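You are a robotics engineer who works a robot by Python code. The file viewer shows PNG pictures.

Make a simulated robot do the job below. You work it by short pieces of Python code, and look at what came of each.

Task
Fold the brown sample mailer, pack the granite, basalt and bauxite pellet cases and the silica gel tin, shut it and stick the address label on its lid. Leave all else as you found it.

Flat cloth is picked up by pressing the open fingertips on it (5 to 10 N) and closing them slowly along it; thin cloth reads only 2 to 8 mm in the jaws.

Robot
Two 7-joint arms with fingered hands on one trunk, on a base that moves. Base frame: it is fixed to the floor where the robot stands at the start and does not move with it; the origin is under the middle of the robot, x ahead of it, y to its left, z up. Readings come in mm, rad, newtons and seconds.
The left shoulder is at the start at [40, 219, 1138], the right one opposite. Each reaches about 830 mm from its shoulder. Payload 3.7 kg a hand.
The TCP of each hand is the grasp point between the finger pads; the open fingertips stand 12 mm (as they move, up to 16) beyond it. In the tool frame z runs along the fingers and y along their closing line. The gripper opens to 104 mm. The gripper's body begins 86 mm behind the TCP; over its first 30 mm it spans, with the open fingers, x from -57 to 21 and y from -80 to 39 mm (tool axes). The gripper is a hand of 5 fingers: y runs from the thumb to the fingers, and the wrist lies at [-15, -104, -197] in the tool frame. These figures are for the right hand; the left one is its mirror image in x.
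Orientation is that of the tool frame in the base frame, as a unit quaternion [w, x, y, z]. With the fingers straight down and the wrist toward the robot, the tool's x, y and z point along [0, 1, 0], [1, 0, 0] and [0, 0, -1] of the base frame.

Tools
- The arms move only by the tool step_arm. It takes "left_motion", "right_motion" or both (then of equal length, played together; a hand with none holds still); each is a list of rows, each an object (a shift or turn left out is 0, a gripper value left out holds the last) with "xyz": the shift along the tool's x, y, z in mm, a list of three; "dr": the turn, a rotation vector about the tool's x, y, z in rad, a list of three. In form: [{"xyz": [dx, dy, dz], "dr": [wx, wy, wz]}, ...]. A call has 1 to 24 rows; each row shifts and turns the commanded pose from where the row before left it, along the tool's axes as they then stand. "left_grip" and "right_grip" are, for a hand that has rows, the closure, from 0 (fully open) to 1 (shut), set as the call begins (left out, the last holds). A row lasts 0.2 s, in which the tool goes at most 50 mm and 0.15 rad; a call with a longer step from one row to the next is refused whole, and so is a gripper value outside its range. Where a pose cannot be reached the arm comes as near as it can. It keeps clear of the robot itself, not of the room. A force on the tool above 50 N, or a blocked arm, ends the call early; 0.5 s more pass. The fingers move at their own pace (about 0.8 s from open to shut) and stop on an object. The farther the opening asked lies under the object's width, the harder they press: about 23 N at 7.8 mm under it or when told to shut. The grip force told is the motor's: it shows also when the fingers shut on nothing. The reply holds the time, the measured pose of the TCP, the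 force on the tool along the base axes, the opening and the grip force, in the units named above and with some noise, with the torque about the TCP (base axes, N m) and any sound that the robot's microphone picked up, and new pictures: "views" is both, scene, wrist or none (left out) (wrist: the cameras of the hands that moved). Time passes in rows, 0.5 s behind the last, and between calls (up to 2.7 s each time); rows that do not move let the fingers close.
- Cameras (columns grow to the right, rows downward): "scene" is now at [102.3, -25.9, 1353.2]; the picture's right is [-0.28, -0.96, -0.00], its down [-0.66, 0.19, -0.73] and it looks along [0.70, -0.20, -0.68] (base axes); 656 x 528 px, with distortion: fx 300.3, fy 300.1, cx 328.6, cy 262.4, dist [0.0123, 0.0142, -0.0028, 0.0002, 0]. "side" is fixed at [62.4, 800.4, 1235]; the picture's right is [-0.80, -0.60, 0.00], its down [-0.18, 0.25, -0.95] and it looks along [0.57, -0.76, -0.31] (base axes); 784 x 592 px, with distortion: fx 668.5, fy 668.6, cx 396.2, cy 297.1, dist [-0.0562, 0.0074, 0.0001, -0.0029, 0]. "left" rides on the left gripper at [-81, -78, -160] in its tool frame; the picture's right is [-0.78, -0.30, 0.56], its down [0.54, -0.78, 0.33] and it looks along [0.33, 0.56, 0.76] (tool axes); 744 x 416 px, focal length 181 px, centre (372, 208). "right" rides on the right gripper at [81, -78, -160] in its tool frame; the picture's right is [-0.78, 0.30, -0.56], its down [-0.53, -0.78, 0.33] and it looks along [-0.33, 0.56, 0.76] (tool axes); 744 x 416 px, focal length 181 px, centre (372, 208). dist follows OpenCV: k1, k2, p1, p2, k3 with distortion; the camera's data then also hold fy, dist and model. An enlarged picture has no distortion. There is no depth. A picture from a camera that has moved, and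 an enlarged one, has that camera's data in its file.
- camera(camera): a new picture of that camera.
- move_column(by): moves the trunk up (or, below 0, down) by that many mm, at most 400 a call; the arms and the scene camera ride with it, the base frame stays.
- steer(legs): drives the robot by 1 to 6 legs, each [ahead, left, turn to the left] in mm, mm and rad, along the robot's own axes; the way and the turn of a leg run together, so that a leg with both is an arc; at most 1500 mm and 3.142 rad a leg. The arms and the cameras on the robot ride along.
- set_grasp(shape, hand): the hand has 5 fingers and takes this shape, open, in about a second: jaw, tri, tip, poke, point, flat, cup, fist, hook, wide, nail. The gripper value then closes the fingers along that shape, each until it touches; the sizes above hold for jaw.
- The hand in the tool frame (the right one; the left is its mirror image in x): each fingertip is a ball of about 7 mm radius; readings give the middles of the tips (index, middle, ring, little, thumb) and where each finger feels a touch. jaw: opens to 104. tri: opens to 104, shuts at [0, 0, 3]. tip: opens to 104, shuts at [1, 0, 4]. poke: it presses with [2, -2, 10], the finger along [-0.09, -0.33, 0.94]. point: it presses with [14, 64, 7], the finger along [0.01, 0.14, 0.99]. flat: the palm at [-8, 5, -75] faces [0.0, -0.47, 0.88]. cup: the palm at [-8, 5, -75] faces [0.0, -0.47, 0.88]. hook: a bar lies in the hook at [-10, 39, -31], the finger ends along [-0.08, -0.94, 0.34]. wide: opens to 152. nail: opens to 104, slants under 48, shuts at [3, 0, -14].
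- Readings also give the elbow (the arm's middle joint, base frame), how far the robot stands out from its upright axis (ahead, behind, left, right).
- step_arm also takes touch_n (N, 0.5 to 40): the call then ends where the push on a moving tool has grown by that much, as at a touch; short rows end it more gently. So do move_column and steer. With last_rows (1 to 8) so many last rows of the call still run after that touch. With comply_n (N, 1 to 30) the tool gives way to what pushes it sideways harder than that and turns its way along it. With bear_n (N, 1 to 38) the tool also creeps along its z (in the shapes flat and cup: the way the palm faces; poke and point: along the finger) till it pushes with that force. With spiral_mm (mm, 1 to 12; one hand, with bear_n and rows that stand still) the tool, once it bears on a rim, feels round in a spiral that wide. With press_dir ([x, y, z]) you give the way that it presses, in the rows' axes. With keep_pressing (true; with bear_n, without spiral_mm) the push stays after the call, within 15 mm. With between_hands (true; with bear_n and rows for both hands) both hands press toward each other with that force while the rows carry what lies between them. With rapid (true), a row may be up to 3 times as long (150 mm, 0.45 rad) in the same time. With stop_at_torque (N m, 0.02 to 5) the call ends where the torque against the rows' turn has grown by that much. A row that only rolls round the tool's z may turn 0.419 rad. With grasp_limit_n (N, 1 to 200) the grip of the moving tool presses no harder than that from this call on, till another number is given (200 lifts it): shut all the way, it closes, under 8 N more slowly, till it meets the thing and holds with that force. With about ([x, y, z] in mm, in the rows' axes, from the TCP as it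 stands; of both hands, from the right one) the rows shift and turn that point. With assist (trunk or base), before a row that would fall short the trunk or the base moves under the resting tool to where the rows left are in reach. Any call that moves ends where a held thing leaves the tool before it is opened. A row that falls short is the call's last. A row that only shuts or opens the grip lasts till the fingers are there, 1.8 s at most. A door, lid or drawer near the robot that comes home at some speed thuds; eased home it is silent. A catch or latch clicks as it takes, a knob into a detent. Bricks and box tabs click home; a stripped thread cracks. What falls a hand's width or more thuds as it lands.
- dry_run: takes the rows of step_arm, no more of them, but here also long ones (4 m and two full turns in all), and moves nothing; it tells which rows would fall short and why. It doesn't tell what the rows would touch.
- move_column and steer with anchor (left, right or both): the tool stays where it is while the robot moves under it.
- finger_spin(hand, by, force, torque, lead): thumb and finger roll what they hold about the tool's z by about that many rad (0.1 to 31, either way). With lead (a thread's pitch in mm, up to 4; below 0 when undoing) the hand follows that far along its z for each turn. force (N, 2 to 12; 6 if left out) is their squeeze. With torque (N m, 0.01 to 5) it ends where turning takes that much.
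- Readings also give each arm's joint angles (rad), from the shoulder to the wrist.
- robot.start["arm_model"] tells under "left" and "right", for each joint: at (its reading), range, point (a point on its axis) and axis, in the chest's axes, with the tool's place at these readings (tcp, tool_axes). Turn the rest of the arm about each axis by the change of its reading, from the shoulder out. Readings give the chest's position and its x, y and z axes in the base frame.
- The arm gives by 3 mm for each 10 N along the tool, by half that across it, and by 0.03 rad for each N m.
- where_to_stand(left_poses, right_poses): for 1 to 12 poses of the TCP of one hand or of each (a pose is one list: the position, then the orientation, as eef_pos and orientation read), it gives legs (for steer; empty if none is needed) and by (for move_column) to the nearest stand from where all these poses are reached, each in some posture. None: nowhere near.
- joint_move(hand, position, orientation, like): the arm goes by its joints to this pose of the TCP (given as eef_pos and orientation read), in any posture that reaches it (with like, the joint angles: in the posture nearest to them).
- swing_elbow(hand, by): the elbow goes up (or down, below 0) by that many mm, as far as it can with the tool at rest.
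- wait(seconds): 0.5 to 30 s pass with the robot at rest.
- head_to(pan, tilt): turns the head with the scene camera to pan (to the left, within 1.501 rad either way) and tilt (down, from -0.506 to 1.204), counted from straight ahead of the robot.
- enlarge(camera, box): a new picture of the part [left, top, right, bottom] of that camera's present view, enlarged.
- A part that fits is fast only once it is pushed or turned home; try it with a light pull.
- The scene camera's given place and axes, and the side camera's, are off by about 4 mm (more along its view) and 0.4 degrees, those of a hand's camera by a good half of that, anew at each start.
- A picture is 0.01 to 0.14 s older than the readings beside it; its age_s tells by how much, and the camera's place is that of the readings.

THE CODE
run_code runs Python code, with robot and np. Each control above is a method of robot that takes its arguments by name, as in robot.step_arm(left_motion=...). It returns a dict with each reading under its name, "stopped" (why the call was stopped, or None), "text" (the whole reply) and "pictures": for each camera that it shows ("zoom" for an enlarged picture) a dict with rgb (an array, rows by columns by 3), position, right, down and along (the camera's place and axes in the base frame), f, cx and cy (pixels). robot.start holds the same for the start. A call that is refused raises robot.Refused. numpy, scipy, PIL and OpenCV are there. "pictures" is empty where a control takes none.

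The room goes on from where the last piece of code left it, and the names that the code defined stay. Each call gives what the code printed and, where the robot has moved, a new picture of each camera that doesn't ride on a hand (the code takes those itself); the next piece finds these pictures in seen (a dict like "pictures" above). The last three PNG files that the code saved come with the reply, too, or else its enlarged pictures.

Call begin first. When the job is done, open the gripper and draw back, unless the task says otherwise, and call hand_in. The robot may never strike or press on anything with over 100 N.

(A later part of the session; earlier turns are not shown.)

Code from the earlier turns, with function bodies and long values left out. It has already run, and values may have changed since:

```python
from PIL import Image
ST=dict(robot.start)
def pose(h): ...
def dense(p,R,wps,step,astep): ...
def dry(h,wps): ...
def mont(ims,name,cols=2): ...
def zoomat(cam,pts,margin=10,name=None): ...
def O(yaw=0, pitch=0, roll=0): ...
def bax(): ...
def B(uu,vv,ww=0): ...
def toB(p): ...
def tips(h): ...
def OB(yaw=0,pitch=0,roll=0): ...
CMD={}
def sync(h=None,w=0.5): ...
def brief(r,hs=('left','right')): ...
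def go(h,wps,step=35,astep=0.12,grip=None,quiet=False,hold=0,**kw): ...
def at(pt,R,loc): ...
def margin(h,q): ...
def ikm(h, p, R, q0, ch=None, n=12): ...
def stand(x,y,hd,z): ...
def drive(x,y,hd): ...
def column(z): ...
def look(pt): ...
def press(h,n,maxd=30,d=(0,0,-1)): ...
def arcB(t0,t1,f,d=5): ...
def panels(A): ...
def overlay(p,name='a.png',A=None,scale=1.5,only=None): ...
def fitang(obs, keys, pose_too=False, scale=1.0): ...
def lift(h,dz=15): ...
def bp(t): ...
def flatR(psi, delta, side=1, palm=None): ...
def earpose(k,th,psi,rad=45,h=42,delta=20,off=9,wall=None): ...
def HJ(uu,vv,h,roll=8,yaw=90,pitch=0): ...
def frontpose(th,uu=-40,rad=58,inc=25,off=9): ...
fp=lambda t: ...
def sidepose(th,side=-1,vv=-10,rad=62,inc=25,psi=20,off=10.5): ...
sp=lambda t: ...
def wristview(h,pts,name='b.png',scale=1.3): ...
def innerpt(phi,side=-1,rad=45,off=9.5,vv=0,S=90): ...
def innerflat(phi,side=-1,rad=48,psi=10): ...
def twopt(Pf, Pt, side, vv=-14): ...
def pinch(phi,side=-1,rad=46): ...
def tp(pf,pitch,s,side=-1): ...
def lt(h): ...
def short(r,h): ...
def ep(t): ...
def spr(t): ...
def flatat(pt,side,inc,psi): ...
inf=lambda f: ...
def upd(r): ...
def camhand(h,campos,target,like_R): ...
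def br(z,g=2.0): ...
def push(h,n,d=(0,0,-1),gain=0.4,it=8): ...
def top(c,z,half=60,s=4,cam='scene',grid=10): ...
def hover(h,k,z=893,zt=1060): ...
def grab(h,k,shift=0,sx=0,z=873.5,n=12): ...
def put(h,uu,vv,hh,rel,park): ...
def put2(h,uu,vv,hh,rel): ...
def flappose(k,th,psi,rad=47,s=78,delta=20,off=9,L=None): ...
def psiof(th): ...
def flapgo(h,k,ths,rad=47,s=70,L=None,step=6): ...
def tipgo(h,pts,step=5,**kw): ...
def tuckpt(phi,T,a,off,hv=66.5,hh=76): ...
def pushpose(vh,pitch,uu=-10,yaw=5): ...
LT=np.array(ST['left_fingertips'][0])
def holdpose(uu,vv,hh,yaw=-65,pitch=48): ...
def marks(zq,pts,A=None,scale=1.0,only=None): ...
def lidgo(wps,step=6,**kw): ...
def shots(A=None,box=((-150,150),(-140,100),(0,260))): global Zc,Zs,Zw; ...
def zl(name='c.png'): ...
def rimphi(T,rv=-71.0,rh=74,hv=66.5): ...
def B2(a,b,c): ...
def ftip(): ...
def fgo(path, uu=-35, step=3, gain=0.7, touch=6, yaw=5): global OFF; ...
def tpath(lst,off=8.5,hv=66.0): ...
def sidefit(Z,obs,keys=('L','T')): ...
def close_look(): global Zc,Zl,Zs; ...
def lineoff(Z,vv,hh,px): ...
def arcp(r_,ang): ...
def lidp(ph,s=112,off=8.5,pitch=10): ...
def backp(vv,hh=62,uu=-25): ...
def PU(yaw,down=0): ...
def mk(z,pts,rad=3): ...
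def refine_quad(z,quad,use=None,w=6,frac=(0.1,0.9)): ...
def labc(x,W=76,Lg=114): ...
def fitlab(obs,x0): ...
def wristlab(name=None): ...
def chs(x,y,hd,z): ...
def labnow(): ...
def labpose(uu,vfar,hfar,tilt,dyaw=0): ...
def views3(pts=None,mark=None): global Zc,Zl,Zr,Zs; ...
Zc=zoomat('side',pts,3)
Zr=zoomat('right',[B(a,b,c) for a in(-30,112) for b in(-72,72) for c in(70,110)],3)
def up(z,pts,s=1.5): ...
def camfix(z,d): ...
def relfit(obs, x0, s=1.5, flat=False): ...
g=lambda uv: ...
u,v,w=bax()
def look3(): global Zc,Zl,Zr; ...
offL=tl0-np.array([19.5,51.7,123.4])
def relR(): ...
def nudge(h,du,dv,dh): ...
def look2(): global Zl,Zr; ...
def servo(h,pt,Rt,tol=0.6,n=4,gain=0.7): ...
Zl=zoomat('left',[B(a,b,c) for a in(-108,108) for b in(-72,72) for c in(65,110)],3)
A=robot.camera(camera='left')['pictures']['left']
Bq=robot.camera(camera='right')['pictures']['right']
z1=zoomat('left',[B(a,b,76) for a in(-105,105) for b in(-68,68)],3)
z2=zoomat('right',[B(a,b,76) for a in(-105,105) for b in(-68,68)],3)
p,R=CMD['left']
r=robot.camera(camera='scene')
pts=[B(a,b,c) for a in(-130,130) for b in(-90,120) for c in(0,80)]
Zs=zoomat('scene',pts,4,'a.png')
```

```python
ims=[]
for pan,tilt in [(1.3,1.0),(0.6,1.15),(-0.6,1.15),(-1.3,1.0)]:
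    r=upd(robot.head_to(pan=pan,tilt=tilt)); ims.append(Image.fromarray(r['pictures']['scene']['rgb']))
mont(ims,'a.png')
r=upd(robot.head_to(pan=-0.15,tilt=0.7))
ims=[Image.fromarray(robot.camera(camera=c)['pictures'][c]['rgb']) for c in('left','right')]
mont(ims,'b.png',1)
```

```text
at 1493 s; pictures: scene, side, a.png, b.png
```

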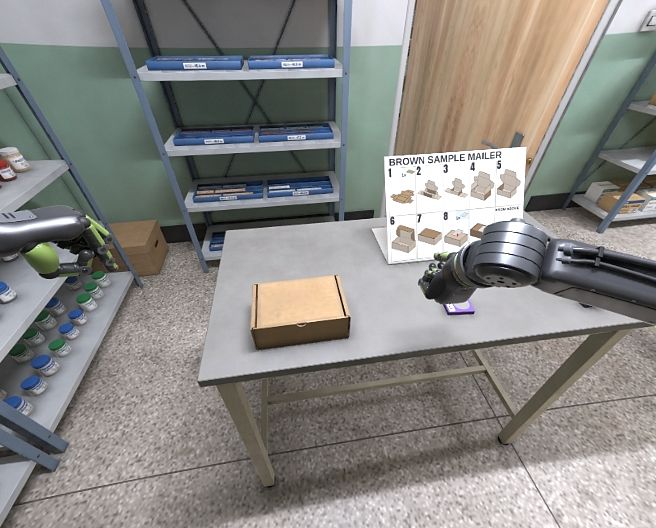

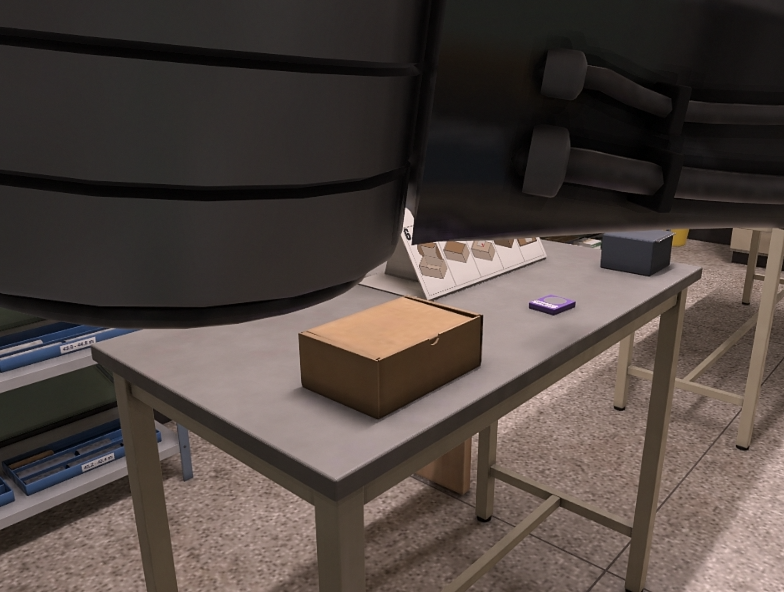

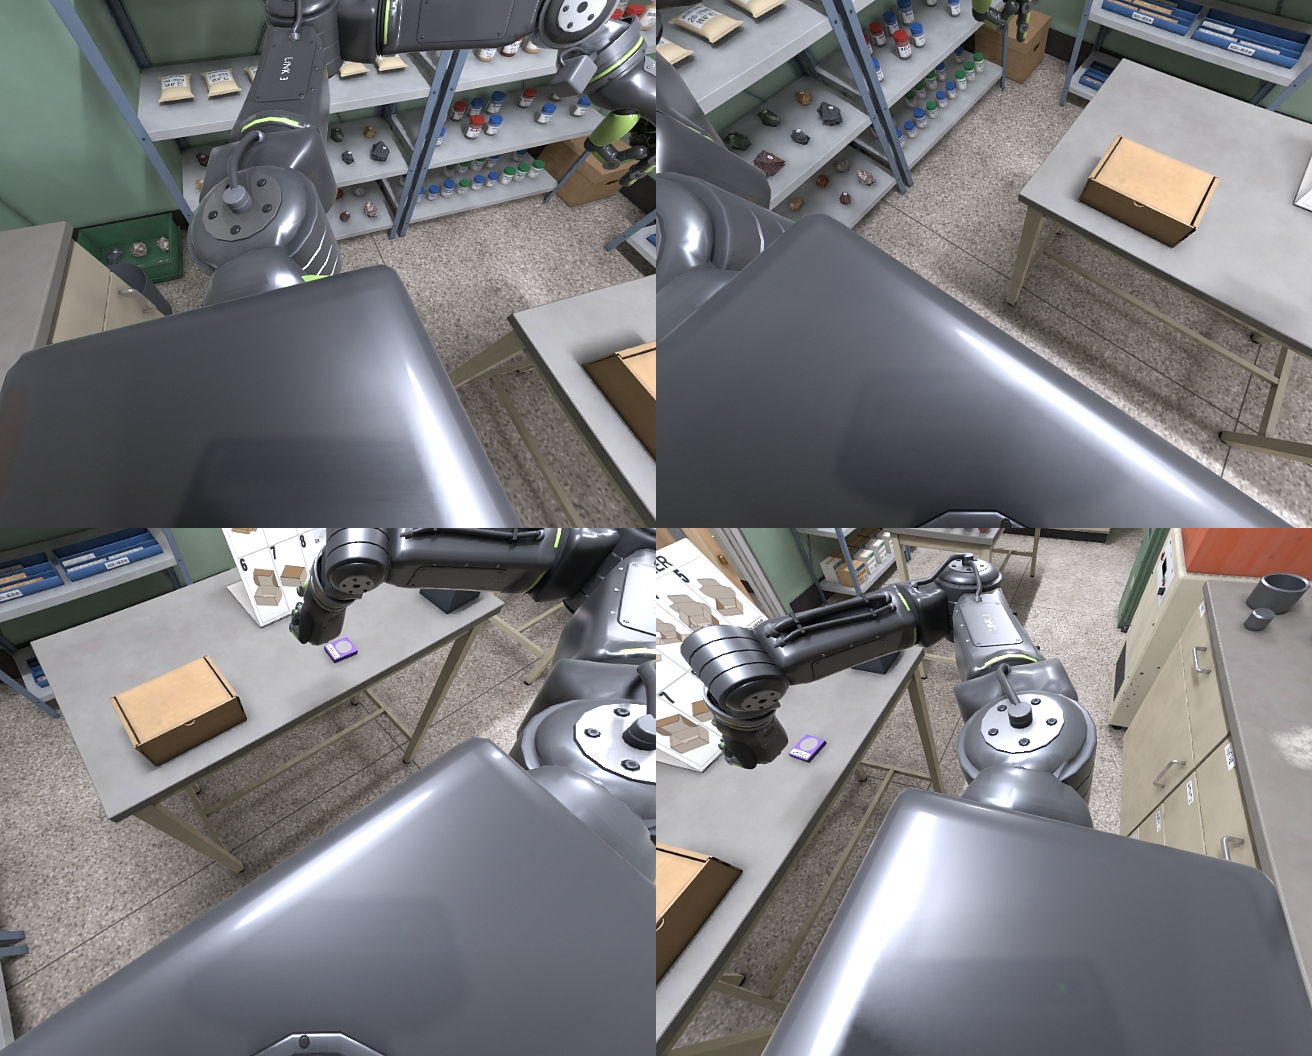

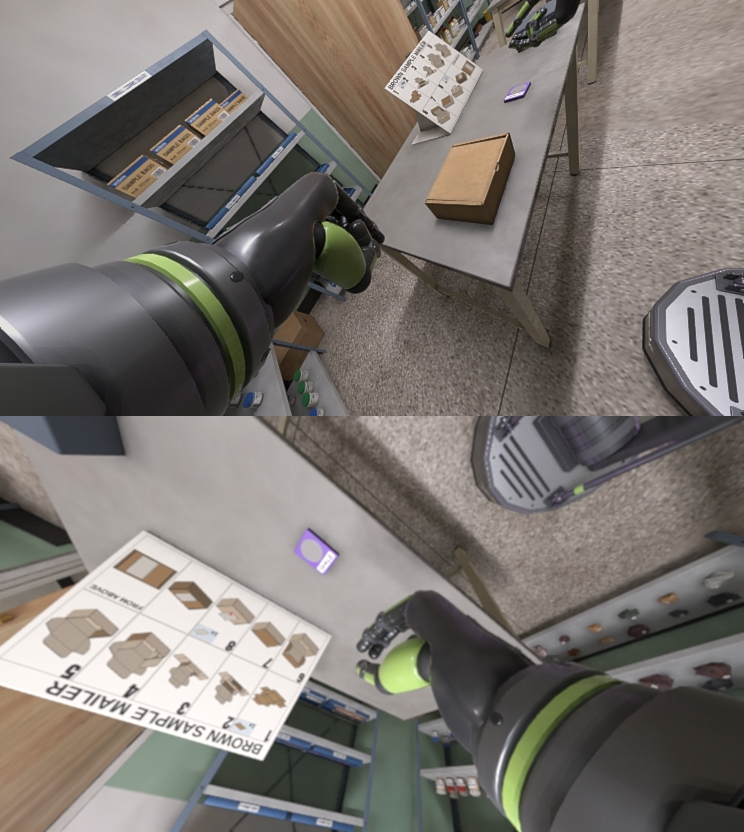

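```python
import linecache
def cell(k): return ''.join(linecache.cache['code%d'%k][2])
for nm in ['flappose','psiof','flapgo','tipgo','B2','tuckpt','pushpose','holdpose','lidgo','rimphi','ftip','fgo','tpath','sidefit','close_look','lineoff','arcp','lidp','backp','PU','hover','grab','put2']:
    print(nm,globals()[nm].__code__.co_filename,end='; ')
k0=int(flappose.__code__.co_filename[4:]); k1=int(backp.__code__.co_filename[4:]); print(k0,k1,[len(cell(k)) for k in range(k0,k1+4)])
```

```text
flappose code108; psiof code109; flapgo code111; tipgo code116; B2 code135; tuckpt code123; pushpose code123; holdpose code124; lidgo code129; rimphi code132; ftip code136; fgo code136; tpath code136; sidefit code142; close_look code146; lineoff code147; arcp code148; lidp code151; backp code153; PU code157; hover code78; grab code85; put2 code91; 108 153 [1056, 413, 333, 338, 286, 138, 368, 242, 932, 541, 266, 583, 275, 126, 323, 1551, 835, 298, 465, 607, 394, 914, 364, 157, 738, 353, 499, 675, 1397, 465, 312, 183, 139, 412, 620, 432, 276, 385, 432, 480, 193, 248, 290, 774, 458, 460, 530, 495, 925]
at 1493 s; pictures: none, as the robot has not moved
```

```python
RT=np.array([3.0,-0.2,2.9])
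q0=np.array(ST['right_joint angles']); print(q0)
for yw in (90,120,150,180):
    print('yaw',yw)
    q=q0.copy(); p,R=CMD['right']
    for P_ in [at(B2(60,-110,170),OB(yw,19),RT),at(B2(0,-72,72),OB(yw,19),RT),at(B2(0,-58,130),OB(yw,19),RT)]:
        for pp,RR in dense(p,R,[P_],60,0.25): q,e,el=ikm('right',pp,RR,q,None,2)
        p,R=P_; print('   %.3f m=%.2f'%(e,margin('right',q)),np.round(q,2),np.round(el),'wrist',np.round(toB(p+R@[-15,-104,-197])),'cam',np.round(toB(p+R@[81,-78,-160])))
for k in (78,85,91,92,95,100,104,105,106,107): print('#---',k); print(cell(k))
```

```text
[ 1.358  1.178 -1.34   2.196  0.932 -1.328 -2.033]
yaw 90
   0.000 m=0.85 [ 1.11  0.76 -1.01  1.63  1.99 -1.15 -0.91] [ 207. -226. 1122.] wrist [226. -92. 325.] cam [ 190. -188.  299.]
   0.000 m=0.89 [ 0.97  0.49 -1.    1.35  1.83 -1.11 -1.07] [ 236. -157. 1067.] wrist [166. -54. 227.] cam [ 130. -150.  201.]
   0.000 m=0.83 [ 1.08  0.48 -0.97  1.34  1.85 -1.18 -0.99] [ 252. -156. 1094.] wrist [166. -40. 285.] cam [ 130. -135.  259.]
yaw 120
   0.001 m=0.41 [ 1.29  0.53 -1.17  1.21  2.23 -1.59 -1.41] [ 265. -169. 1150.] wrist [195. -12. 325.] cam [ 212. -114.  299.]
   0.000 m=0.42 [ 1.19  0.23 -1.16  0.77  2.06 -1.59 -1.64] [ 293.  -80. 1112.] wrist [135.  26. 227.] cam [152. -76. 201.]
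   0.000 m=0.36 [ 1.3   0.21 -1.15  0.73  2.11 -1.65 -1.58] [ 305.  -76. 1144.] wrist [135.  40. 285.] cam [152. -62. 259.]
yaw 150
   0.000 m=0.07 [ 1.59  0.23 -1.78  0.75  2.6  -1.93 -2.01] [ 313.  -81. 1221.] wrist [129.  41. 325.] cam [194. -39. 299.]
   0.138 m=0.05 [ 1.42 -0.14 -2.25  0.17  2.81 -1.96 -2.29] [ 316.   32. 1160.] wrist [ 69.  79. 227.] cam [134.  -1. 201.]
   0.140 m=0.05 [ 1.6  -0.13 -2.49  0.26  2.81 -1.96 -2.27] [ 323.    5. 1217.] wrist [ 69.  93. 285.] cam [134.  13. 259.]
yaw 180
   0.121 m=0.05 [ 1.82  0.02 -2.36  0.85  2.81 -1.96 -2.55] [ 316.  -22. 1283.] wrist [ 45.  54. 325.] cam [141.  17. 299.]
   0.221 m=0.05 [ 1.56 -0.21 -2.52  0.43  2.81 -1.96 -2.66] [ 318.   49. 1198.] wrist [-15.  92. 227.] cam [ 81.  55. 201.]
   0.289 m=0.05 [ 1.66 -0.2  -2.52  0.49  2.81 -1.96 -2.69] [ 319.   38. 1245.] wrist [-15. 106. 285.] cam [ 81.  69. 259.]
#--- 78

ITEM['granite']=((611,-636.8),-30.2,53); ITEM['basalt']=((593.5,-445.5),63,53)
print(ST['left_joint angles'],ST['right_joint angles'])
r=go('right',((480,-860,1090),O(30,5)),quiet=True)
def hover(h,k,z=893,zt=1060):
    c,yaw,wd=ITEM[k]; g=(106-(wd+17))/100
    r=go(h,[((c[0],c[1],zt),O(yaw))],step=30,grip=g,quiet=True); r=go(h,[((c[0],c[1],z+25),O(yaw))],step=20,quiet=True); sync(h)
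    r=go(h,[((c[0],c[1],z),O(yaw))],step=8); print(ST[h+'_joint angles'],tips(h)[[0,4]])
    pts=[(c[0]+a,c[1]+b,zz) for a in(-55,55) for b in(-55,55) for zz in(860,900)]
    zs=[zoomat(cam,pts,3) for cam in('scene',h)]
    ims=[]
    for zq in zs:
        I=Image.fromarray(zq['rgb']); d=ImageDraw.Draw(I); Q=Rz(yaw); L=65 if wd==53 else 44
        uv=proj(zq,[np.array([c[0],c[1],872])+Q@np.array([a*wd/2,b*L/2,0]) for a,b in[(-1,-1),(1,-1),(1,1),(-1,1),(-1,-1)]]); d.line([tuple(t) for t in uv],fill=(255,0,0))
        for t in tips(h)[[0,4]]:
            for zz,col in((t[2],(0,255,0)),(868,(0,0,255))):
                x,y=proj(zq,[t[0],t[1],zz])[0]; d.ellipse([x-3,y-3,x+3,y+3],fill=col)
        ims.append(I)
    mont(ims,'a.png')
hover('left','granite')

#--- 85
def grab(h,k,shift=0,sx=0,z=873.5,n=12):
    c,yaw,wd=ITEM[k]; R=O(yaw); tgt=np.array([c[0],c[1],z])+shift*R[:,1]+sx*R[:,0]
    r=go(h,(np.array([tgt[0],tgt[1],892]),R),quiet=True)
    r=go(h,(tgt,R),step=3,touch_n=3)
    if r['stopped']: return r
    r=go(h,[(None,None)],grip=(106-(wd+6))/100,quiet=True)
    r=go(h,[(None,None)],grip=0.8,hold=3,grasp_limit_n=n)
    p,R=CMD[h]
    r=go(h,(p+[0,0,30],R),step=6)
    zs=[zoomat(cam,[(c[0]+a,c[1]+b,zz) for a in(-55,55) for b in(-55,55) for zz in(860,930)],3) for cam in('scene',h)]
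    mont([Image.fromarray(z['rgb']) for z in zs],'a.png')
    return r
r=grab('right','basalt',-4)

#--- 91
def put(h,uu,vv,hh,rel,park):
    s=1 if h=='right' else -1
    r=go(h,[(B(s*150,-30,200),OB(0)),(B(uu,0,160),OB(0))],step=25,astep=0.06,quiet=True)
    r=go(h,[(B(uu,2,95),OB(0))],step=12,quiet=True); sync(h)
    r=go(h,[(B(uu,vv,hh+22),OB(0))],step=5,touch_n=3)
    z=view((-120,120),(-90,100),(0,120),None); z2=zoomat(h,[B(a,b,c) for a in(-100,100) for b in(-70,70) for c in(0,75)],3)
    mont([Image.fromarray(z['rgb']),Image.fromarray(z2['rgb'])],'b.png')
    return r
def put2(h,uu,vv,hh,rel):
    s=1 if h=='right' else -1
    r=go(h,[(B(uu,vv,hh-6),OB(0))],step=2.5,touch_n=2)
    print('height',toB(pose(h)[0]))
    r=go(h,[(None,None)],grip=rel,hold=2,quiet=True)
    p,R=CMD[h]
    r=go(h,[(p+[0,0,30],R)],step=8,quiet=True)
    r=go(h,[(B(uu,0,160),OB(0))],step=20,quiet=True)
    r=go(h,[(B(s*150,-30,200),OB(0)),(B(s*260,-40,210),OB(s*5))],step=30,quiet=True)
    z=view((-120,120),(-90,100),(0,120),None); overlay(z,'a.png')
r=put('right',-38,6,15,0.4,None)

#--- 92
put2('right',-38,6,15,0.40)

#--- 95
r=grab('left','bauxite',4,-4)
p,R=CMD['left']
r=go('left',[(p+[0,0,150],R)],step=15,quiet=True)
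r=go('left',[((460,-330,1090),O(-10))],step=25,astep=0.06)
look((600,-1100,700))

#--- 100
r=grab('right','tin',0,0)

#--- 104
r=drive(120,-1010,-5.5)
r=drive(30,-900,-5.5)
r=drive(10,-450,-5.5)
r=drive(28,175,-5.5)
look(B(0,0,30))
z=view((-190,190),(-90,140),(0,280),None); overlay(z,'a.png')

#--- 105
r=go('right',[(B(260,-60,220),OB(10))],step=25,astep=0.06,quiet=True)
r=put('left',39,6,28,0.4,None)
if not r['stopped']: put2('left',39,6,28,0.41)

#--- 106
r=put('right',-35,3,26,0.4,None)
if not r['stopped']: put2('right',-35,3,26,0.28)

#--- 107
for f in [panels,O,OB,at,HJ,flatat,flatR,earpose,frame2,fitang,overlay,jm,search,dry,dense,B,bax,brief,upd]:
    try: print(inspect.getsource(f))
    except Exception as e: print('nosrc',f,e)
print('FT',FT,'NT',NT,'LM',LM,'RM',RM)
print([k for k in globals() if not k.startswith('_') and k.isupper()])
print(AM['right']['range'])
at 1493 s; pictures: none, as the robot has not moved
```

```python
look(B(0,0,76))
upd(robot.set_grasp(shape='poke',hand='right')); sync()
r=go('right',[(None,None)],grip=1.0,hold=4,quiet=True,grasp_limit_n=200)
print(ST['right_fingertips']); RT=np.array(ST['right_fingertips'][0])
YR=115
def npose(uu,vv,hh,yw=None,pt=19): return at(B2(uu,vv,hh),OB(YR if yw is None else yw,pt),RT)
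dry('right',[npose(150,-110,190),npose(0,-90,110)])
go('right',[npose(150,-110,190),npose(0,-95,110)],step=25,astep=0.1)
print(ST['right_joint angles'])
go('right',[npose(0,-88,76)],step=5,touch_n=3)
go('left',[holdpose(-190,-25,170),holdpose(-120,-25,120)],step=22,quiet=True); sync('left')
go('left',[holdpose(-100.3,-25,93)],step=5,touch_n=3)
sync()
def notchviews(pts=None):
    global Zs,Zr,Zl,Zc
    pts=[B(a,b,c) for a in(-30,30) for b in(-90,-50) for c in(55,95)] if pts is None else pts
    Zs=zoomat('scene',pts,1); Zr=zoomat('right',pts,1); Zl=zoomat('left',pts,1); Zc=zoomat('side',pts,1)
    mont([mk(z,[tips('right')[0]]) for z in(Zs,Zc,Zr,Zl)],'a.png')
notchviews()
def rimviews():
    pts=[B(a,b,c) for a in(-130,-70) for b in(-55,5) for c in(70,100)]
    mont([mk(zoomat(c,pts,1),[tips('left')[0]]) for c in('scene','left')],'b.png')
rimviews()
print(np.round(toB(tips('right')[0]),1),np.round(toB(tips('left')[0]),1))
```

```text
[[2.9, 1.9, 3.0], [-9.6, -4.2, -47.1], [-24.8, -7.1, -55.2], [-37.1, -8.7, -61.4], [5.7, -3.7, -41.4]]
every row is in reach
right fingertips at the last pose, as now bent (base frame): [[466.0, 157.0, 971.0], [484.0, 141.0, 1017.0], [501.0, 142.0, 1023.0], [513.0, 142.0, 1029.0], [469.0, 139.0, 1011.0]]
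R p=[463.1 156.3 972.6] F=[-1.  -0.1  0.6] gap=0.0 gf=0.0 |  
     err [-0.9  1.7  0.4] 0.2
[1.21, 0.4, -1.203, 1.124, 2.14, -1.429, -1.421]
R p=[471.4 153.9 938.3] F=[-0.5  0.2 -0.4] gap=0.0 gf=0.0 |  
     err [ 0.4 -0.2  0.1] 0.2
L p=[539.3 253.7 953.9] F=[ 0.7  0.8 -0.5] gap=0.2 gf=0.0 |  
     err [ 1.  -0.5 -0.6] 0.2
[  1.3 -87.2  75.2] [-97.1 -24.3  92.4]
at 1511 s; pictures: scene, side, a.png, b.png
```

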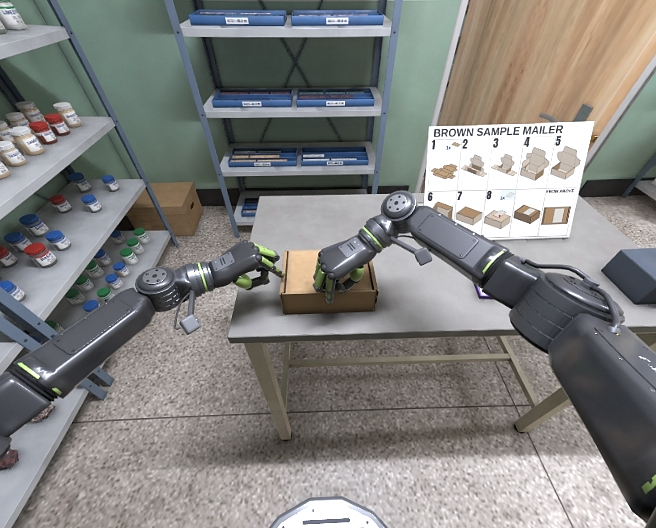

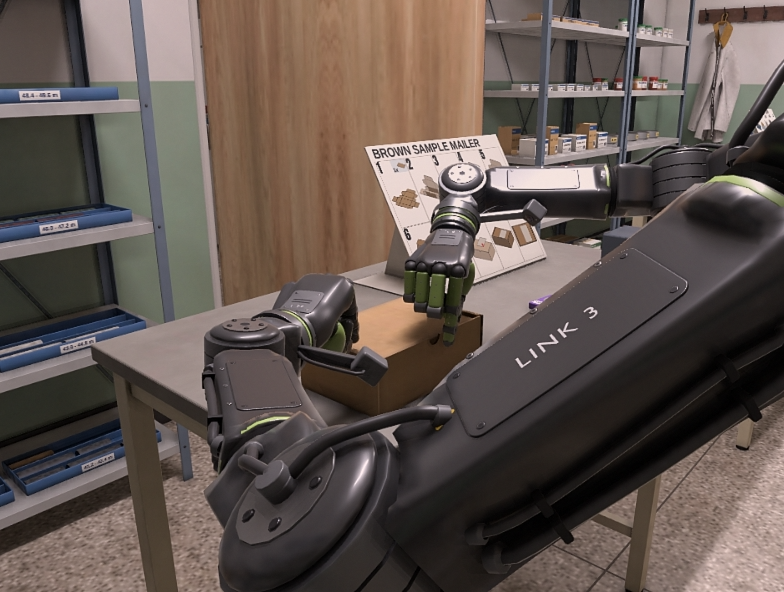

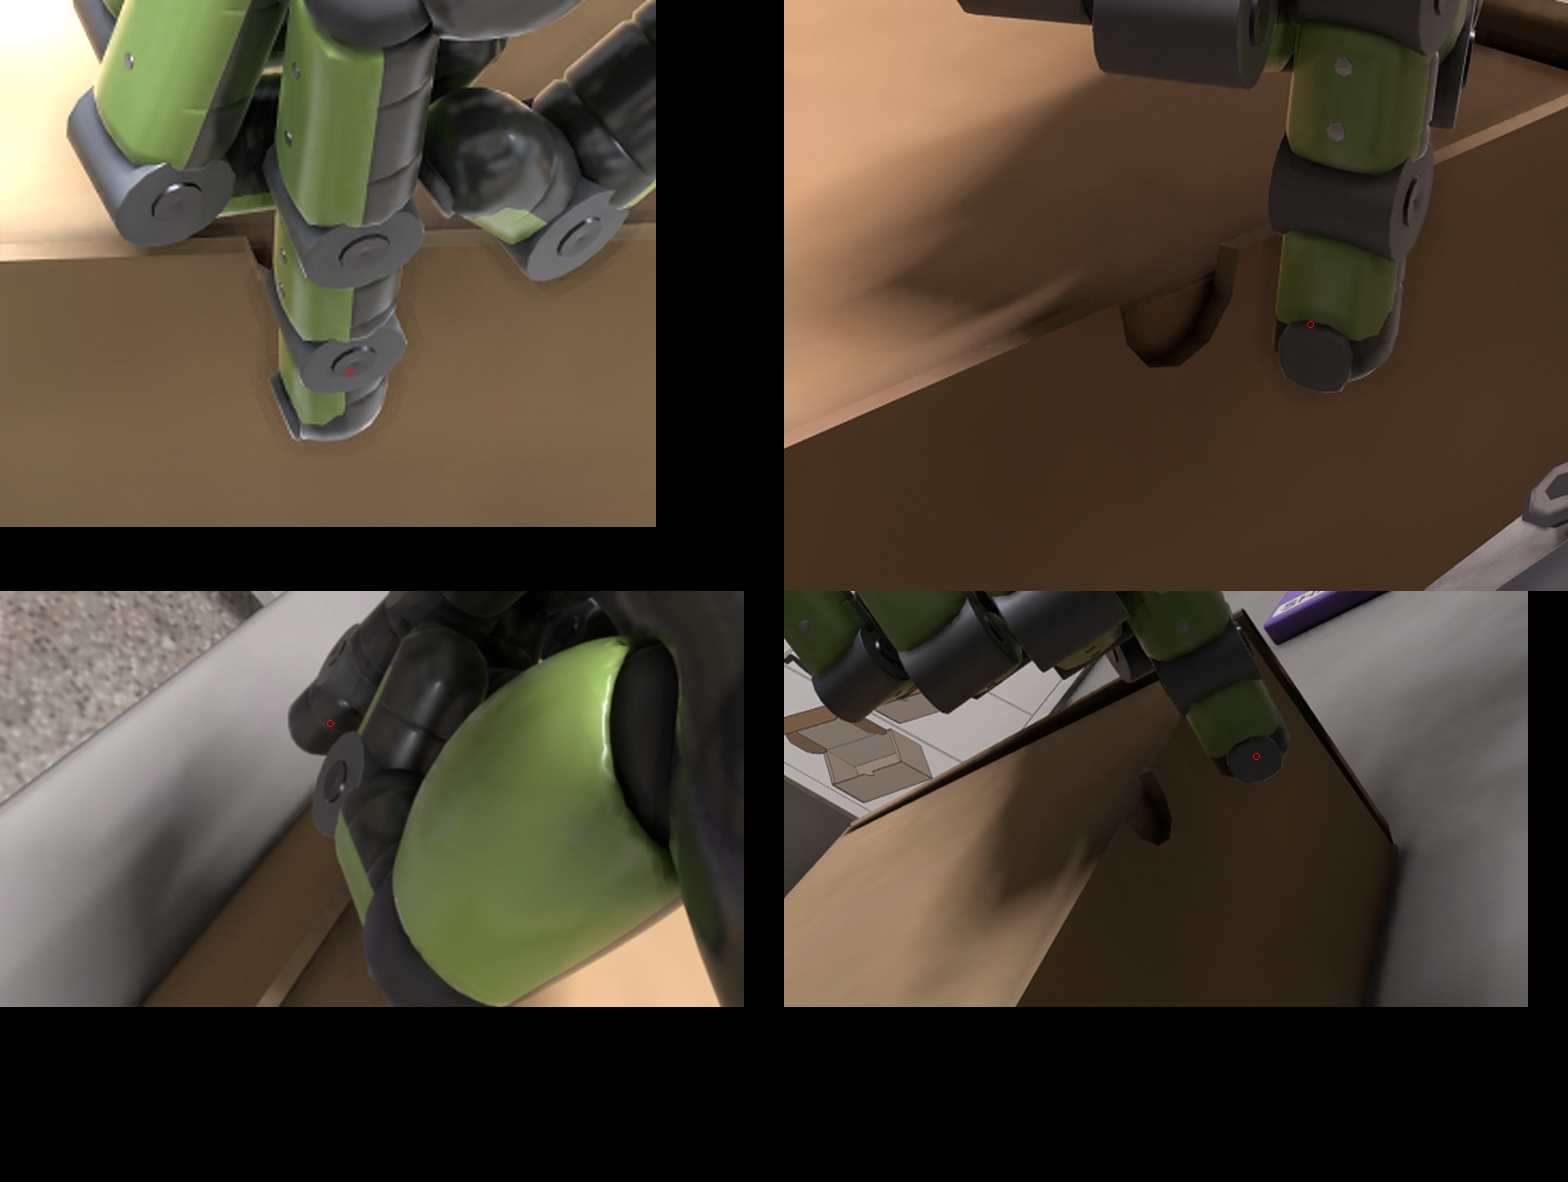

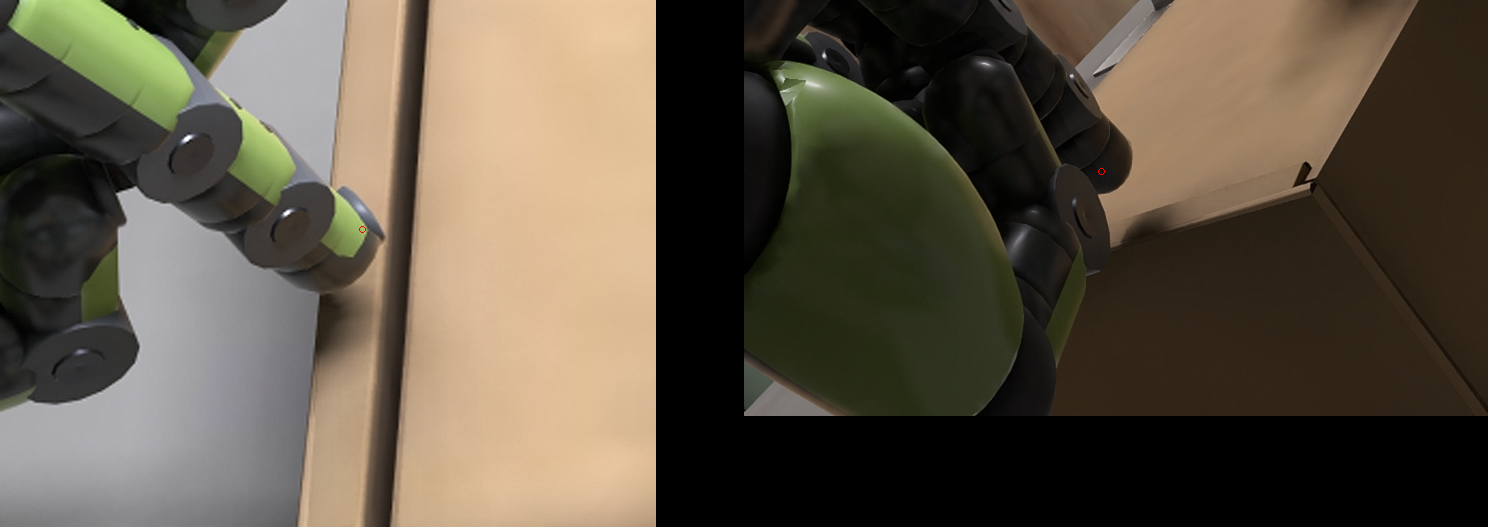

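```python
r=press('left',13,maxd=16)
print('holder',np.round(toB(tips('left')[0]),1))
def rt(): return np.round(toB(tips('right')[0]),1)
def rtouch():
    t=ST.get('right_touch'); p,R=pose('right'); c=np.array(ST['right_fingertips'][0])
    return None if not t or t[0] is None else np.round([(R@(np.array(t[0])-c))@a for a in bax()],1)
def rstep(du,dv,dh,step=0.8,tn=2,hold=0,**kw):
    ST.pop('right_touch',None)
    p,R=CMD['right']; a=dict(touch_n=tn) if tn else {}
    r=go('right',(p+du*u+dv*v+[0,0,dh],R),step=step,quiet=True,hold=hold,**a,**kw)
    upd(robot.wait(seconds=0.5)); F=np.array(ST['right_mean force'])
    print('tip',rt(),'F(uvh)',np.round([F@u,F@v,F[2]],1),'touch',rtouch(),'| holder',np.round(toB(tips('left')[0]),1),np.round(ST['left_mean force'],1))
    return r
rstep(0.5,11,0,step=2)
rstep(0,14,0,step=0.7,tn=1.5)
notchviews()
```

```text
L p=[539.5 253.4 943.7] F=[ 0.6 -0.2  1.6] gap=0.2 gf=0.0 |  left_touch: [[-2.2, -3.3, 6.9], -, -, -, -] / stopped in row 8 (left hand): the force on the tool changed by as much as was asked; the commanded pose now lies on the row's line, as far along as the tool got
     err [ 0.2 -0.1  5.5] 0.2
L p=[539.7 252.8 941.6] F=[ 1.  -1.1 11.1] gap=0.2 gf=0.1 |  left_touch: [[-2.4, -3.3, 6.8], -, -, -, -]
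     err [ 0.2 -0.6  5.5] 0.5
L p=[539.6 252.9 941.5] F=[ 1.1 -1.9 11.8] gap=0.2 gf=0.0 |  left_touch: [[-2.2, -2.9, 6.8], -, -, -, -]
     err [ 0.1 -0.5  6.1] 0.6
L p=[539.5 253.1 941.4] F=[ 1.  -1.  12.6] gap=0.2 gf=0.1 |  left_mean force: [1.22, -1.49, 11.8] / left_touch: [[-1.3, -3.4, 5.3], -, -, -, -] / right_mean force: [-0.04, -0.06, 0.25]
holder [-96.7 -23.4  79.4]
tip [  3.6 -76.7  76.5] F(uvh) [-0.1 -0.  -0.4] touch None | holder [-96.8 -23.4  79.4] [ 1.1 -0.8 11.5]
R p=[494.4 150.4 937.7] F=[-1.5  0.4  1. ] gap=0.0 gf=0.2 |  left_touch: [[-6.1, -4.3, 8.1], -, -, -, -] / right_touch: [[-1.8, -3.2, 5.7], -, -, -, -] / stopped in row 20 (right hand): the force on the tool changed by as much as was asked; the commanded pose now lies on the row's line, as far along as the tool got
     err [-1.9 -2.9  0.3] 0.0
tip [  6.5 -62.6  74.8] F(uvh) [-0.2 -1.   0.6] touch [-0.3  4.6 -2.9] | holder [-103.4  -27.5   80.1] [ 1.6 -0.7  5.4]
at 1525 s; pictures: scene, side, a.png
```

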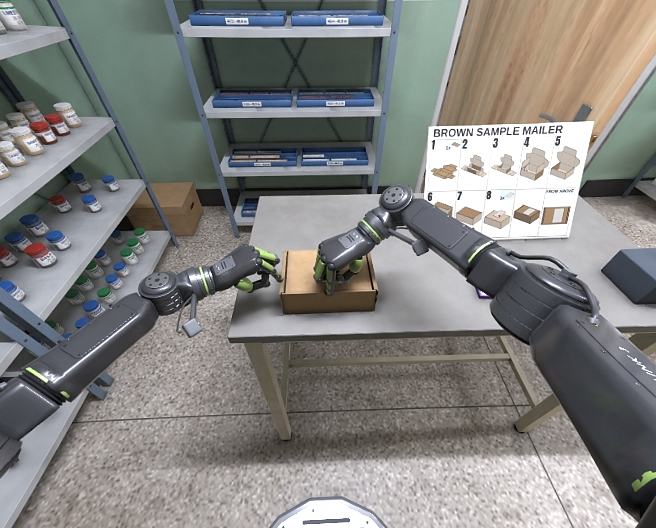

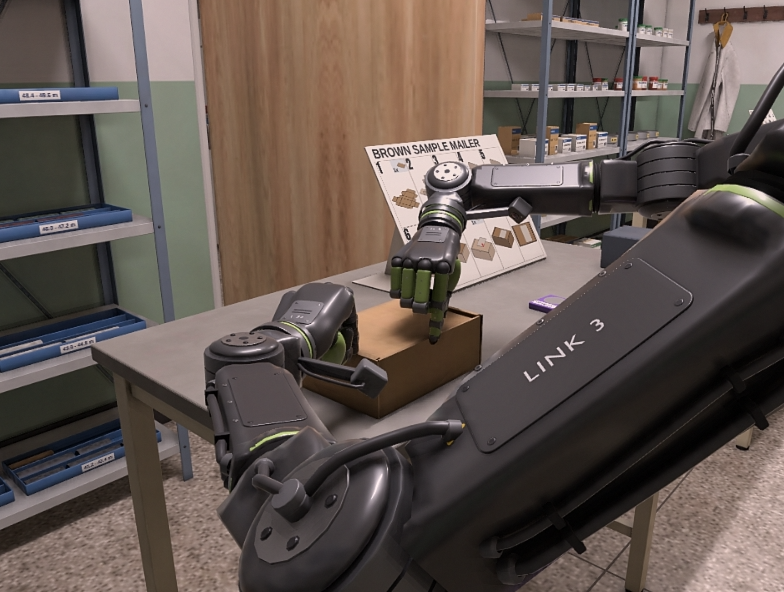

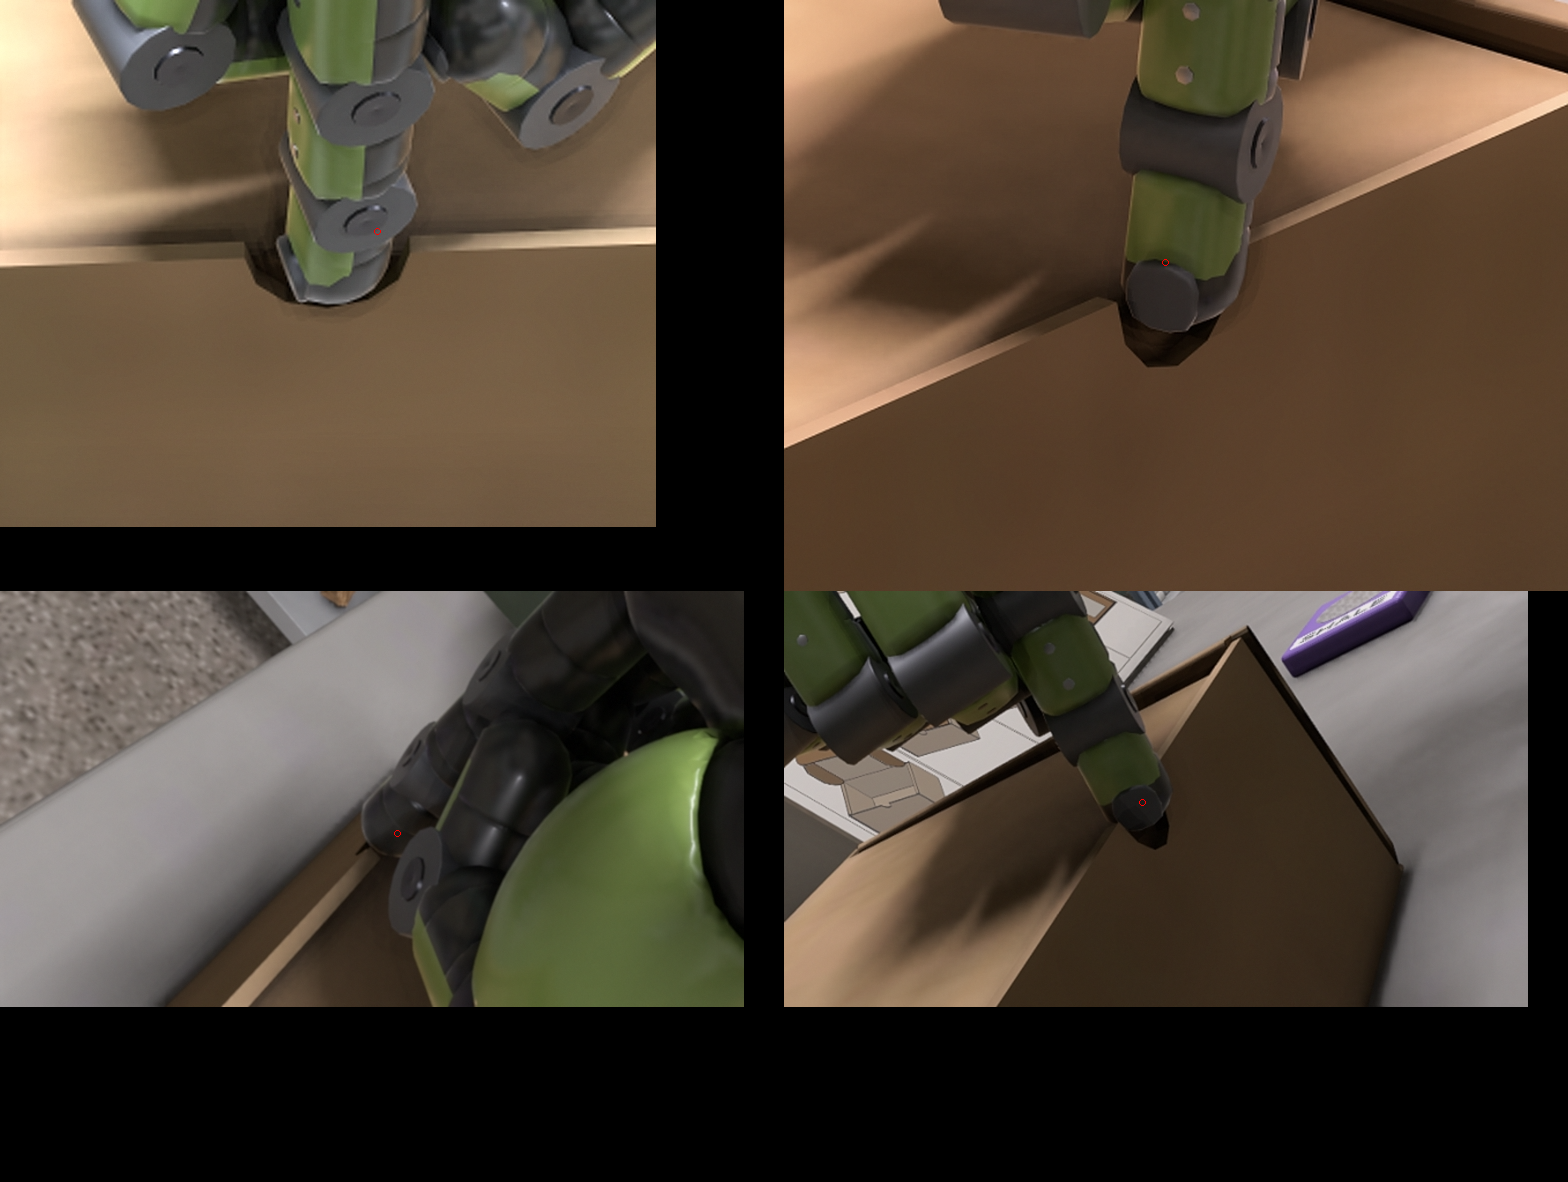

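```python
rimviews(); r=upd(robot.wait(seconds=0.5)); brief(r); print(ST['left_fingertips'][0],LT,np.round(toB(tips('left')[0]),1))
```

```text
L p=[539.1 255.  944.3] F=[ 1.4 -0.8  5.5] gap=0.2 gf=0.0 | R p=[494.3 150.4 937.6] F=[-0.8  0.1  0.1] gap=0.0 gf=0.2 |  left_mean force: [1.06, -1.49, 5.77] / left_touch: [[-6.0, -3.9, 7.8], -, -, -, -] / right_mean force: [-1.27, 0.13, 1.01] / right_touch: [[-1.9, -2.9, 5.9], -, -, -, -]
[-2.9, -5.4, 0.2] [-1.7  0.9  3.2] [-103.5  -27.6   80.1]
at 1526 s; pictures: scene, side, b.png
```

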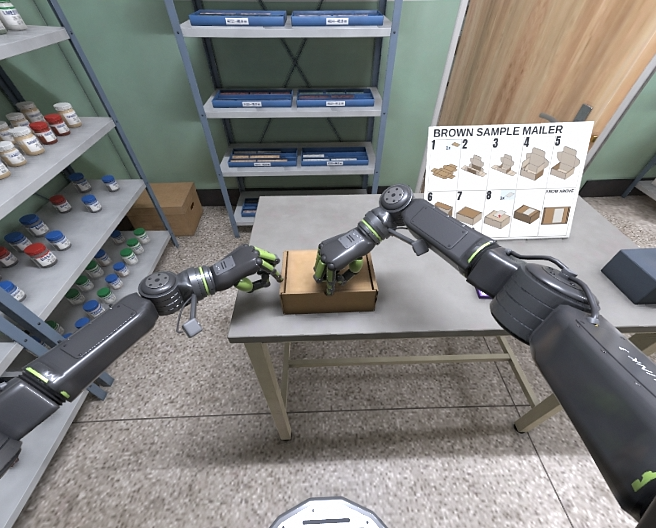

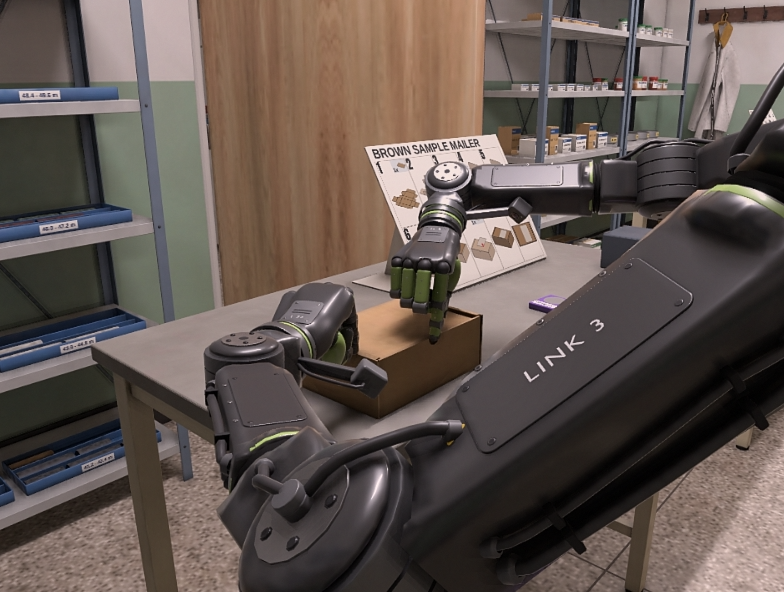

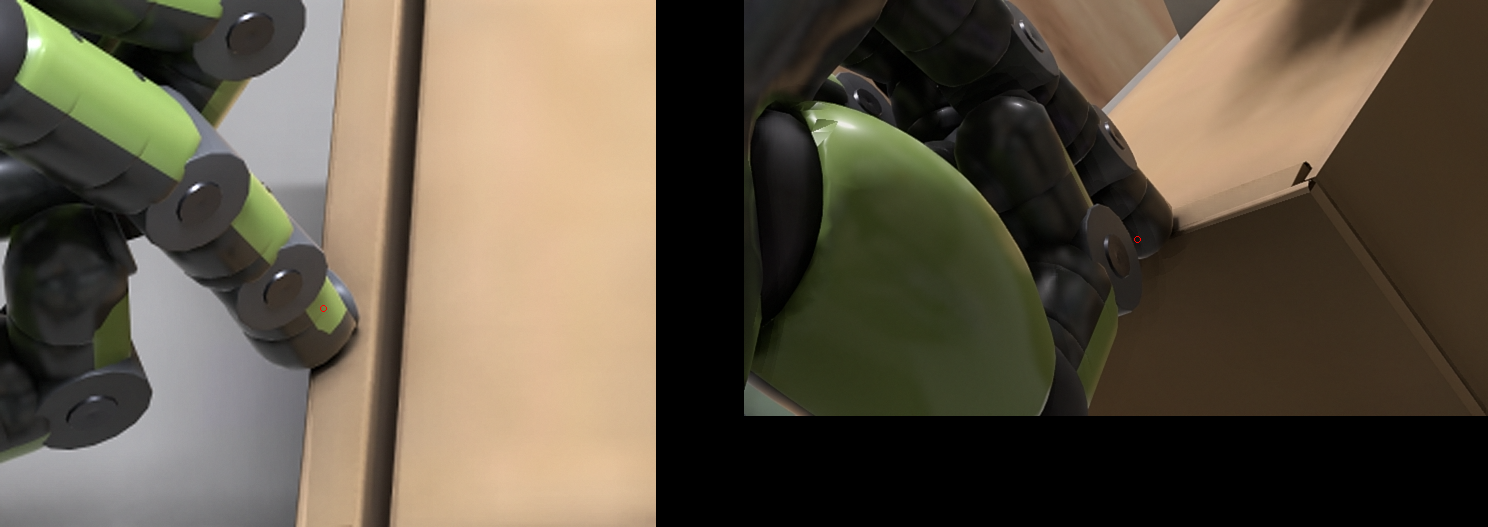

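```python
rstep(0,-3,0,step=1,tn=0)
lift('left',18)
go('left',[holdpose(-99.0,-25,92)],step=4,quiet=True); sync('left')
r=press('left',8.5,maxd=16)
print('holder',np.round(toB(tips('left')[0]),1),ST['left_fingertips'][0])
rstep(0,0,-8,step=0.5,tn=1.5)
notchviews(); rimviews()
```

```text
tip [  3.7 -67.   74.3] F(uvh) [-0.1 -0.1 -0. ] touch None | holder [-103.4  -27.5   80.2] [ 1.5 -1.1  5.8]
L p=[541.4 253.7 959.8] F=[-0.1  0.   0. ] gap=0.2 gf=0.1 |  
     err [1.9 0.3 6.4] 0.7
L p=[536.1 253.7 943.5] F=[-0.2 -0.1  1. ] gap=0.2 gf=0.0 |  stopped in row 7 (left hand): the force on the tool changed by as much as was asked; the commanded pose now lies on the row's line, as far along as the tool got
     err [-1.1  0.8  6.6] 0.2
L p=[536.8 254.2 942.4] F=[-0.8  0.3  7.3] gap=0.2 gf=0.1 |  left_touch: [[-2.1, -0.8, 7.3], -, -, -, -]
     err [0.7 0.5 5.6] 0.3
L p=[536.6 254.2 942.2] F=[-0.4 -0.7  7.4] gap=0.2 gf=0.1 |  left_mean force: [-1.02, 0.48, 7.28] / left_touch: [[-2.3, -0.8, 6.6], -, -, -, -] / right_mean force: [0.05, 0.17, 0.27]
holder [-95.9 -26.1  81. ] [-2.1, 1.9, 3.9]
R p=[490.5 149.9 932.4] F=[-0.6 -0.1  0.8] gap=0.0 gf=0.2 |  left_touch: [[-2.6, -6.6, 5.3], -, -, -, -] / right_touch: [[-2.2, -0.8, 7.6], -, -, -, -] / stopped in row 15 (right hand): the force on the tool changed by as much as was asked; the commanded pose now lies on the row's line, as far along as the tool got
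     err [-0.9 -0.7  2.7] 0.0
tip [  6.4 -66.9  69.5] F(uvh) [-0.5 -0.9  0.6] touch [-0.6  3.1 -4.4] | holder [-97.3 -27.2  81.9] [ 0.5 -1.   3.4]
at 1540 s; pictures: scene, side, a.png, b.png
```

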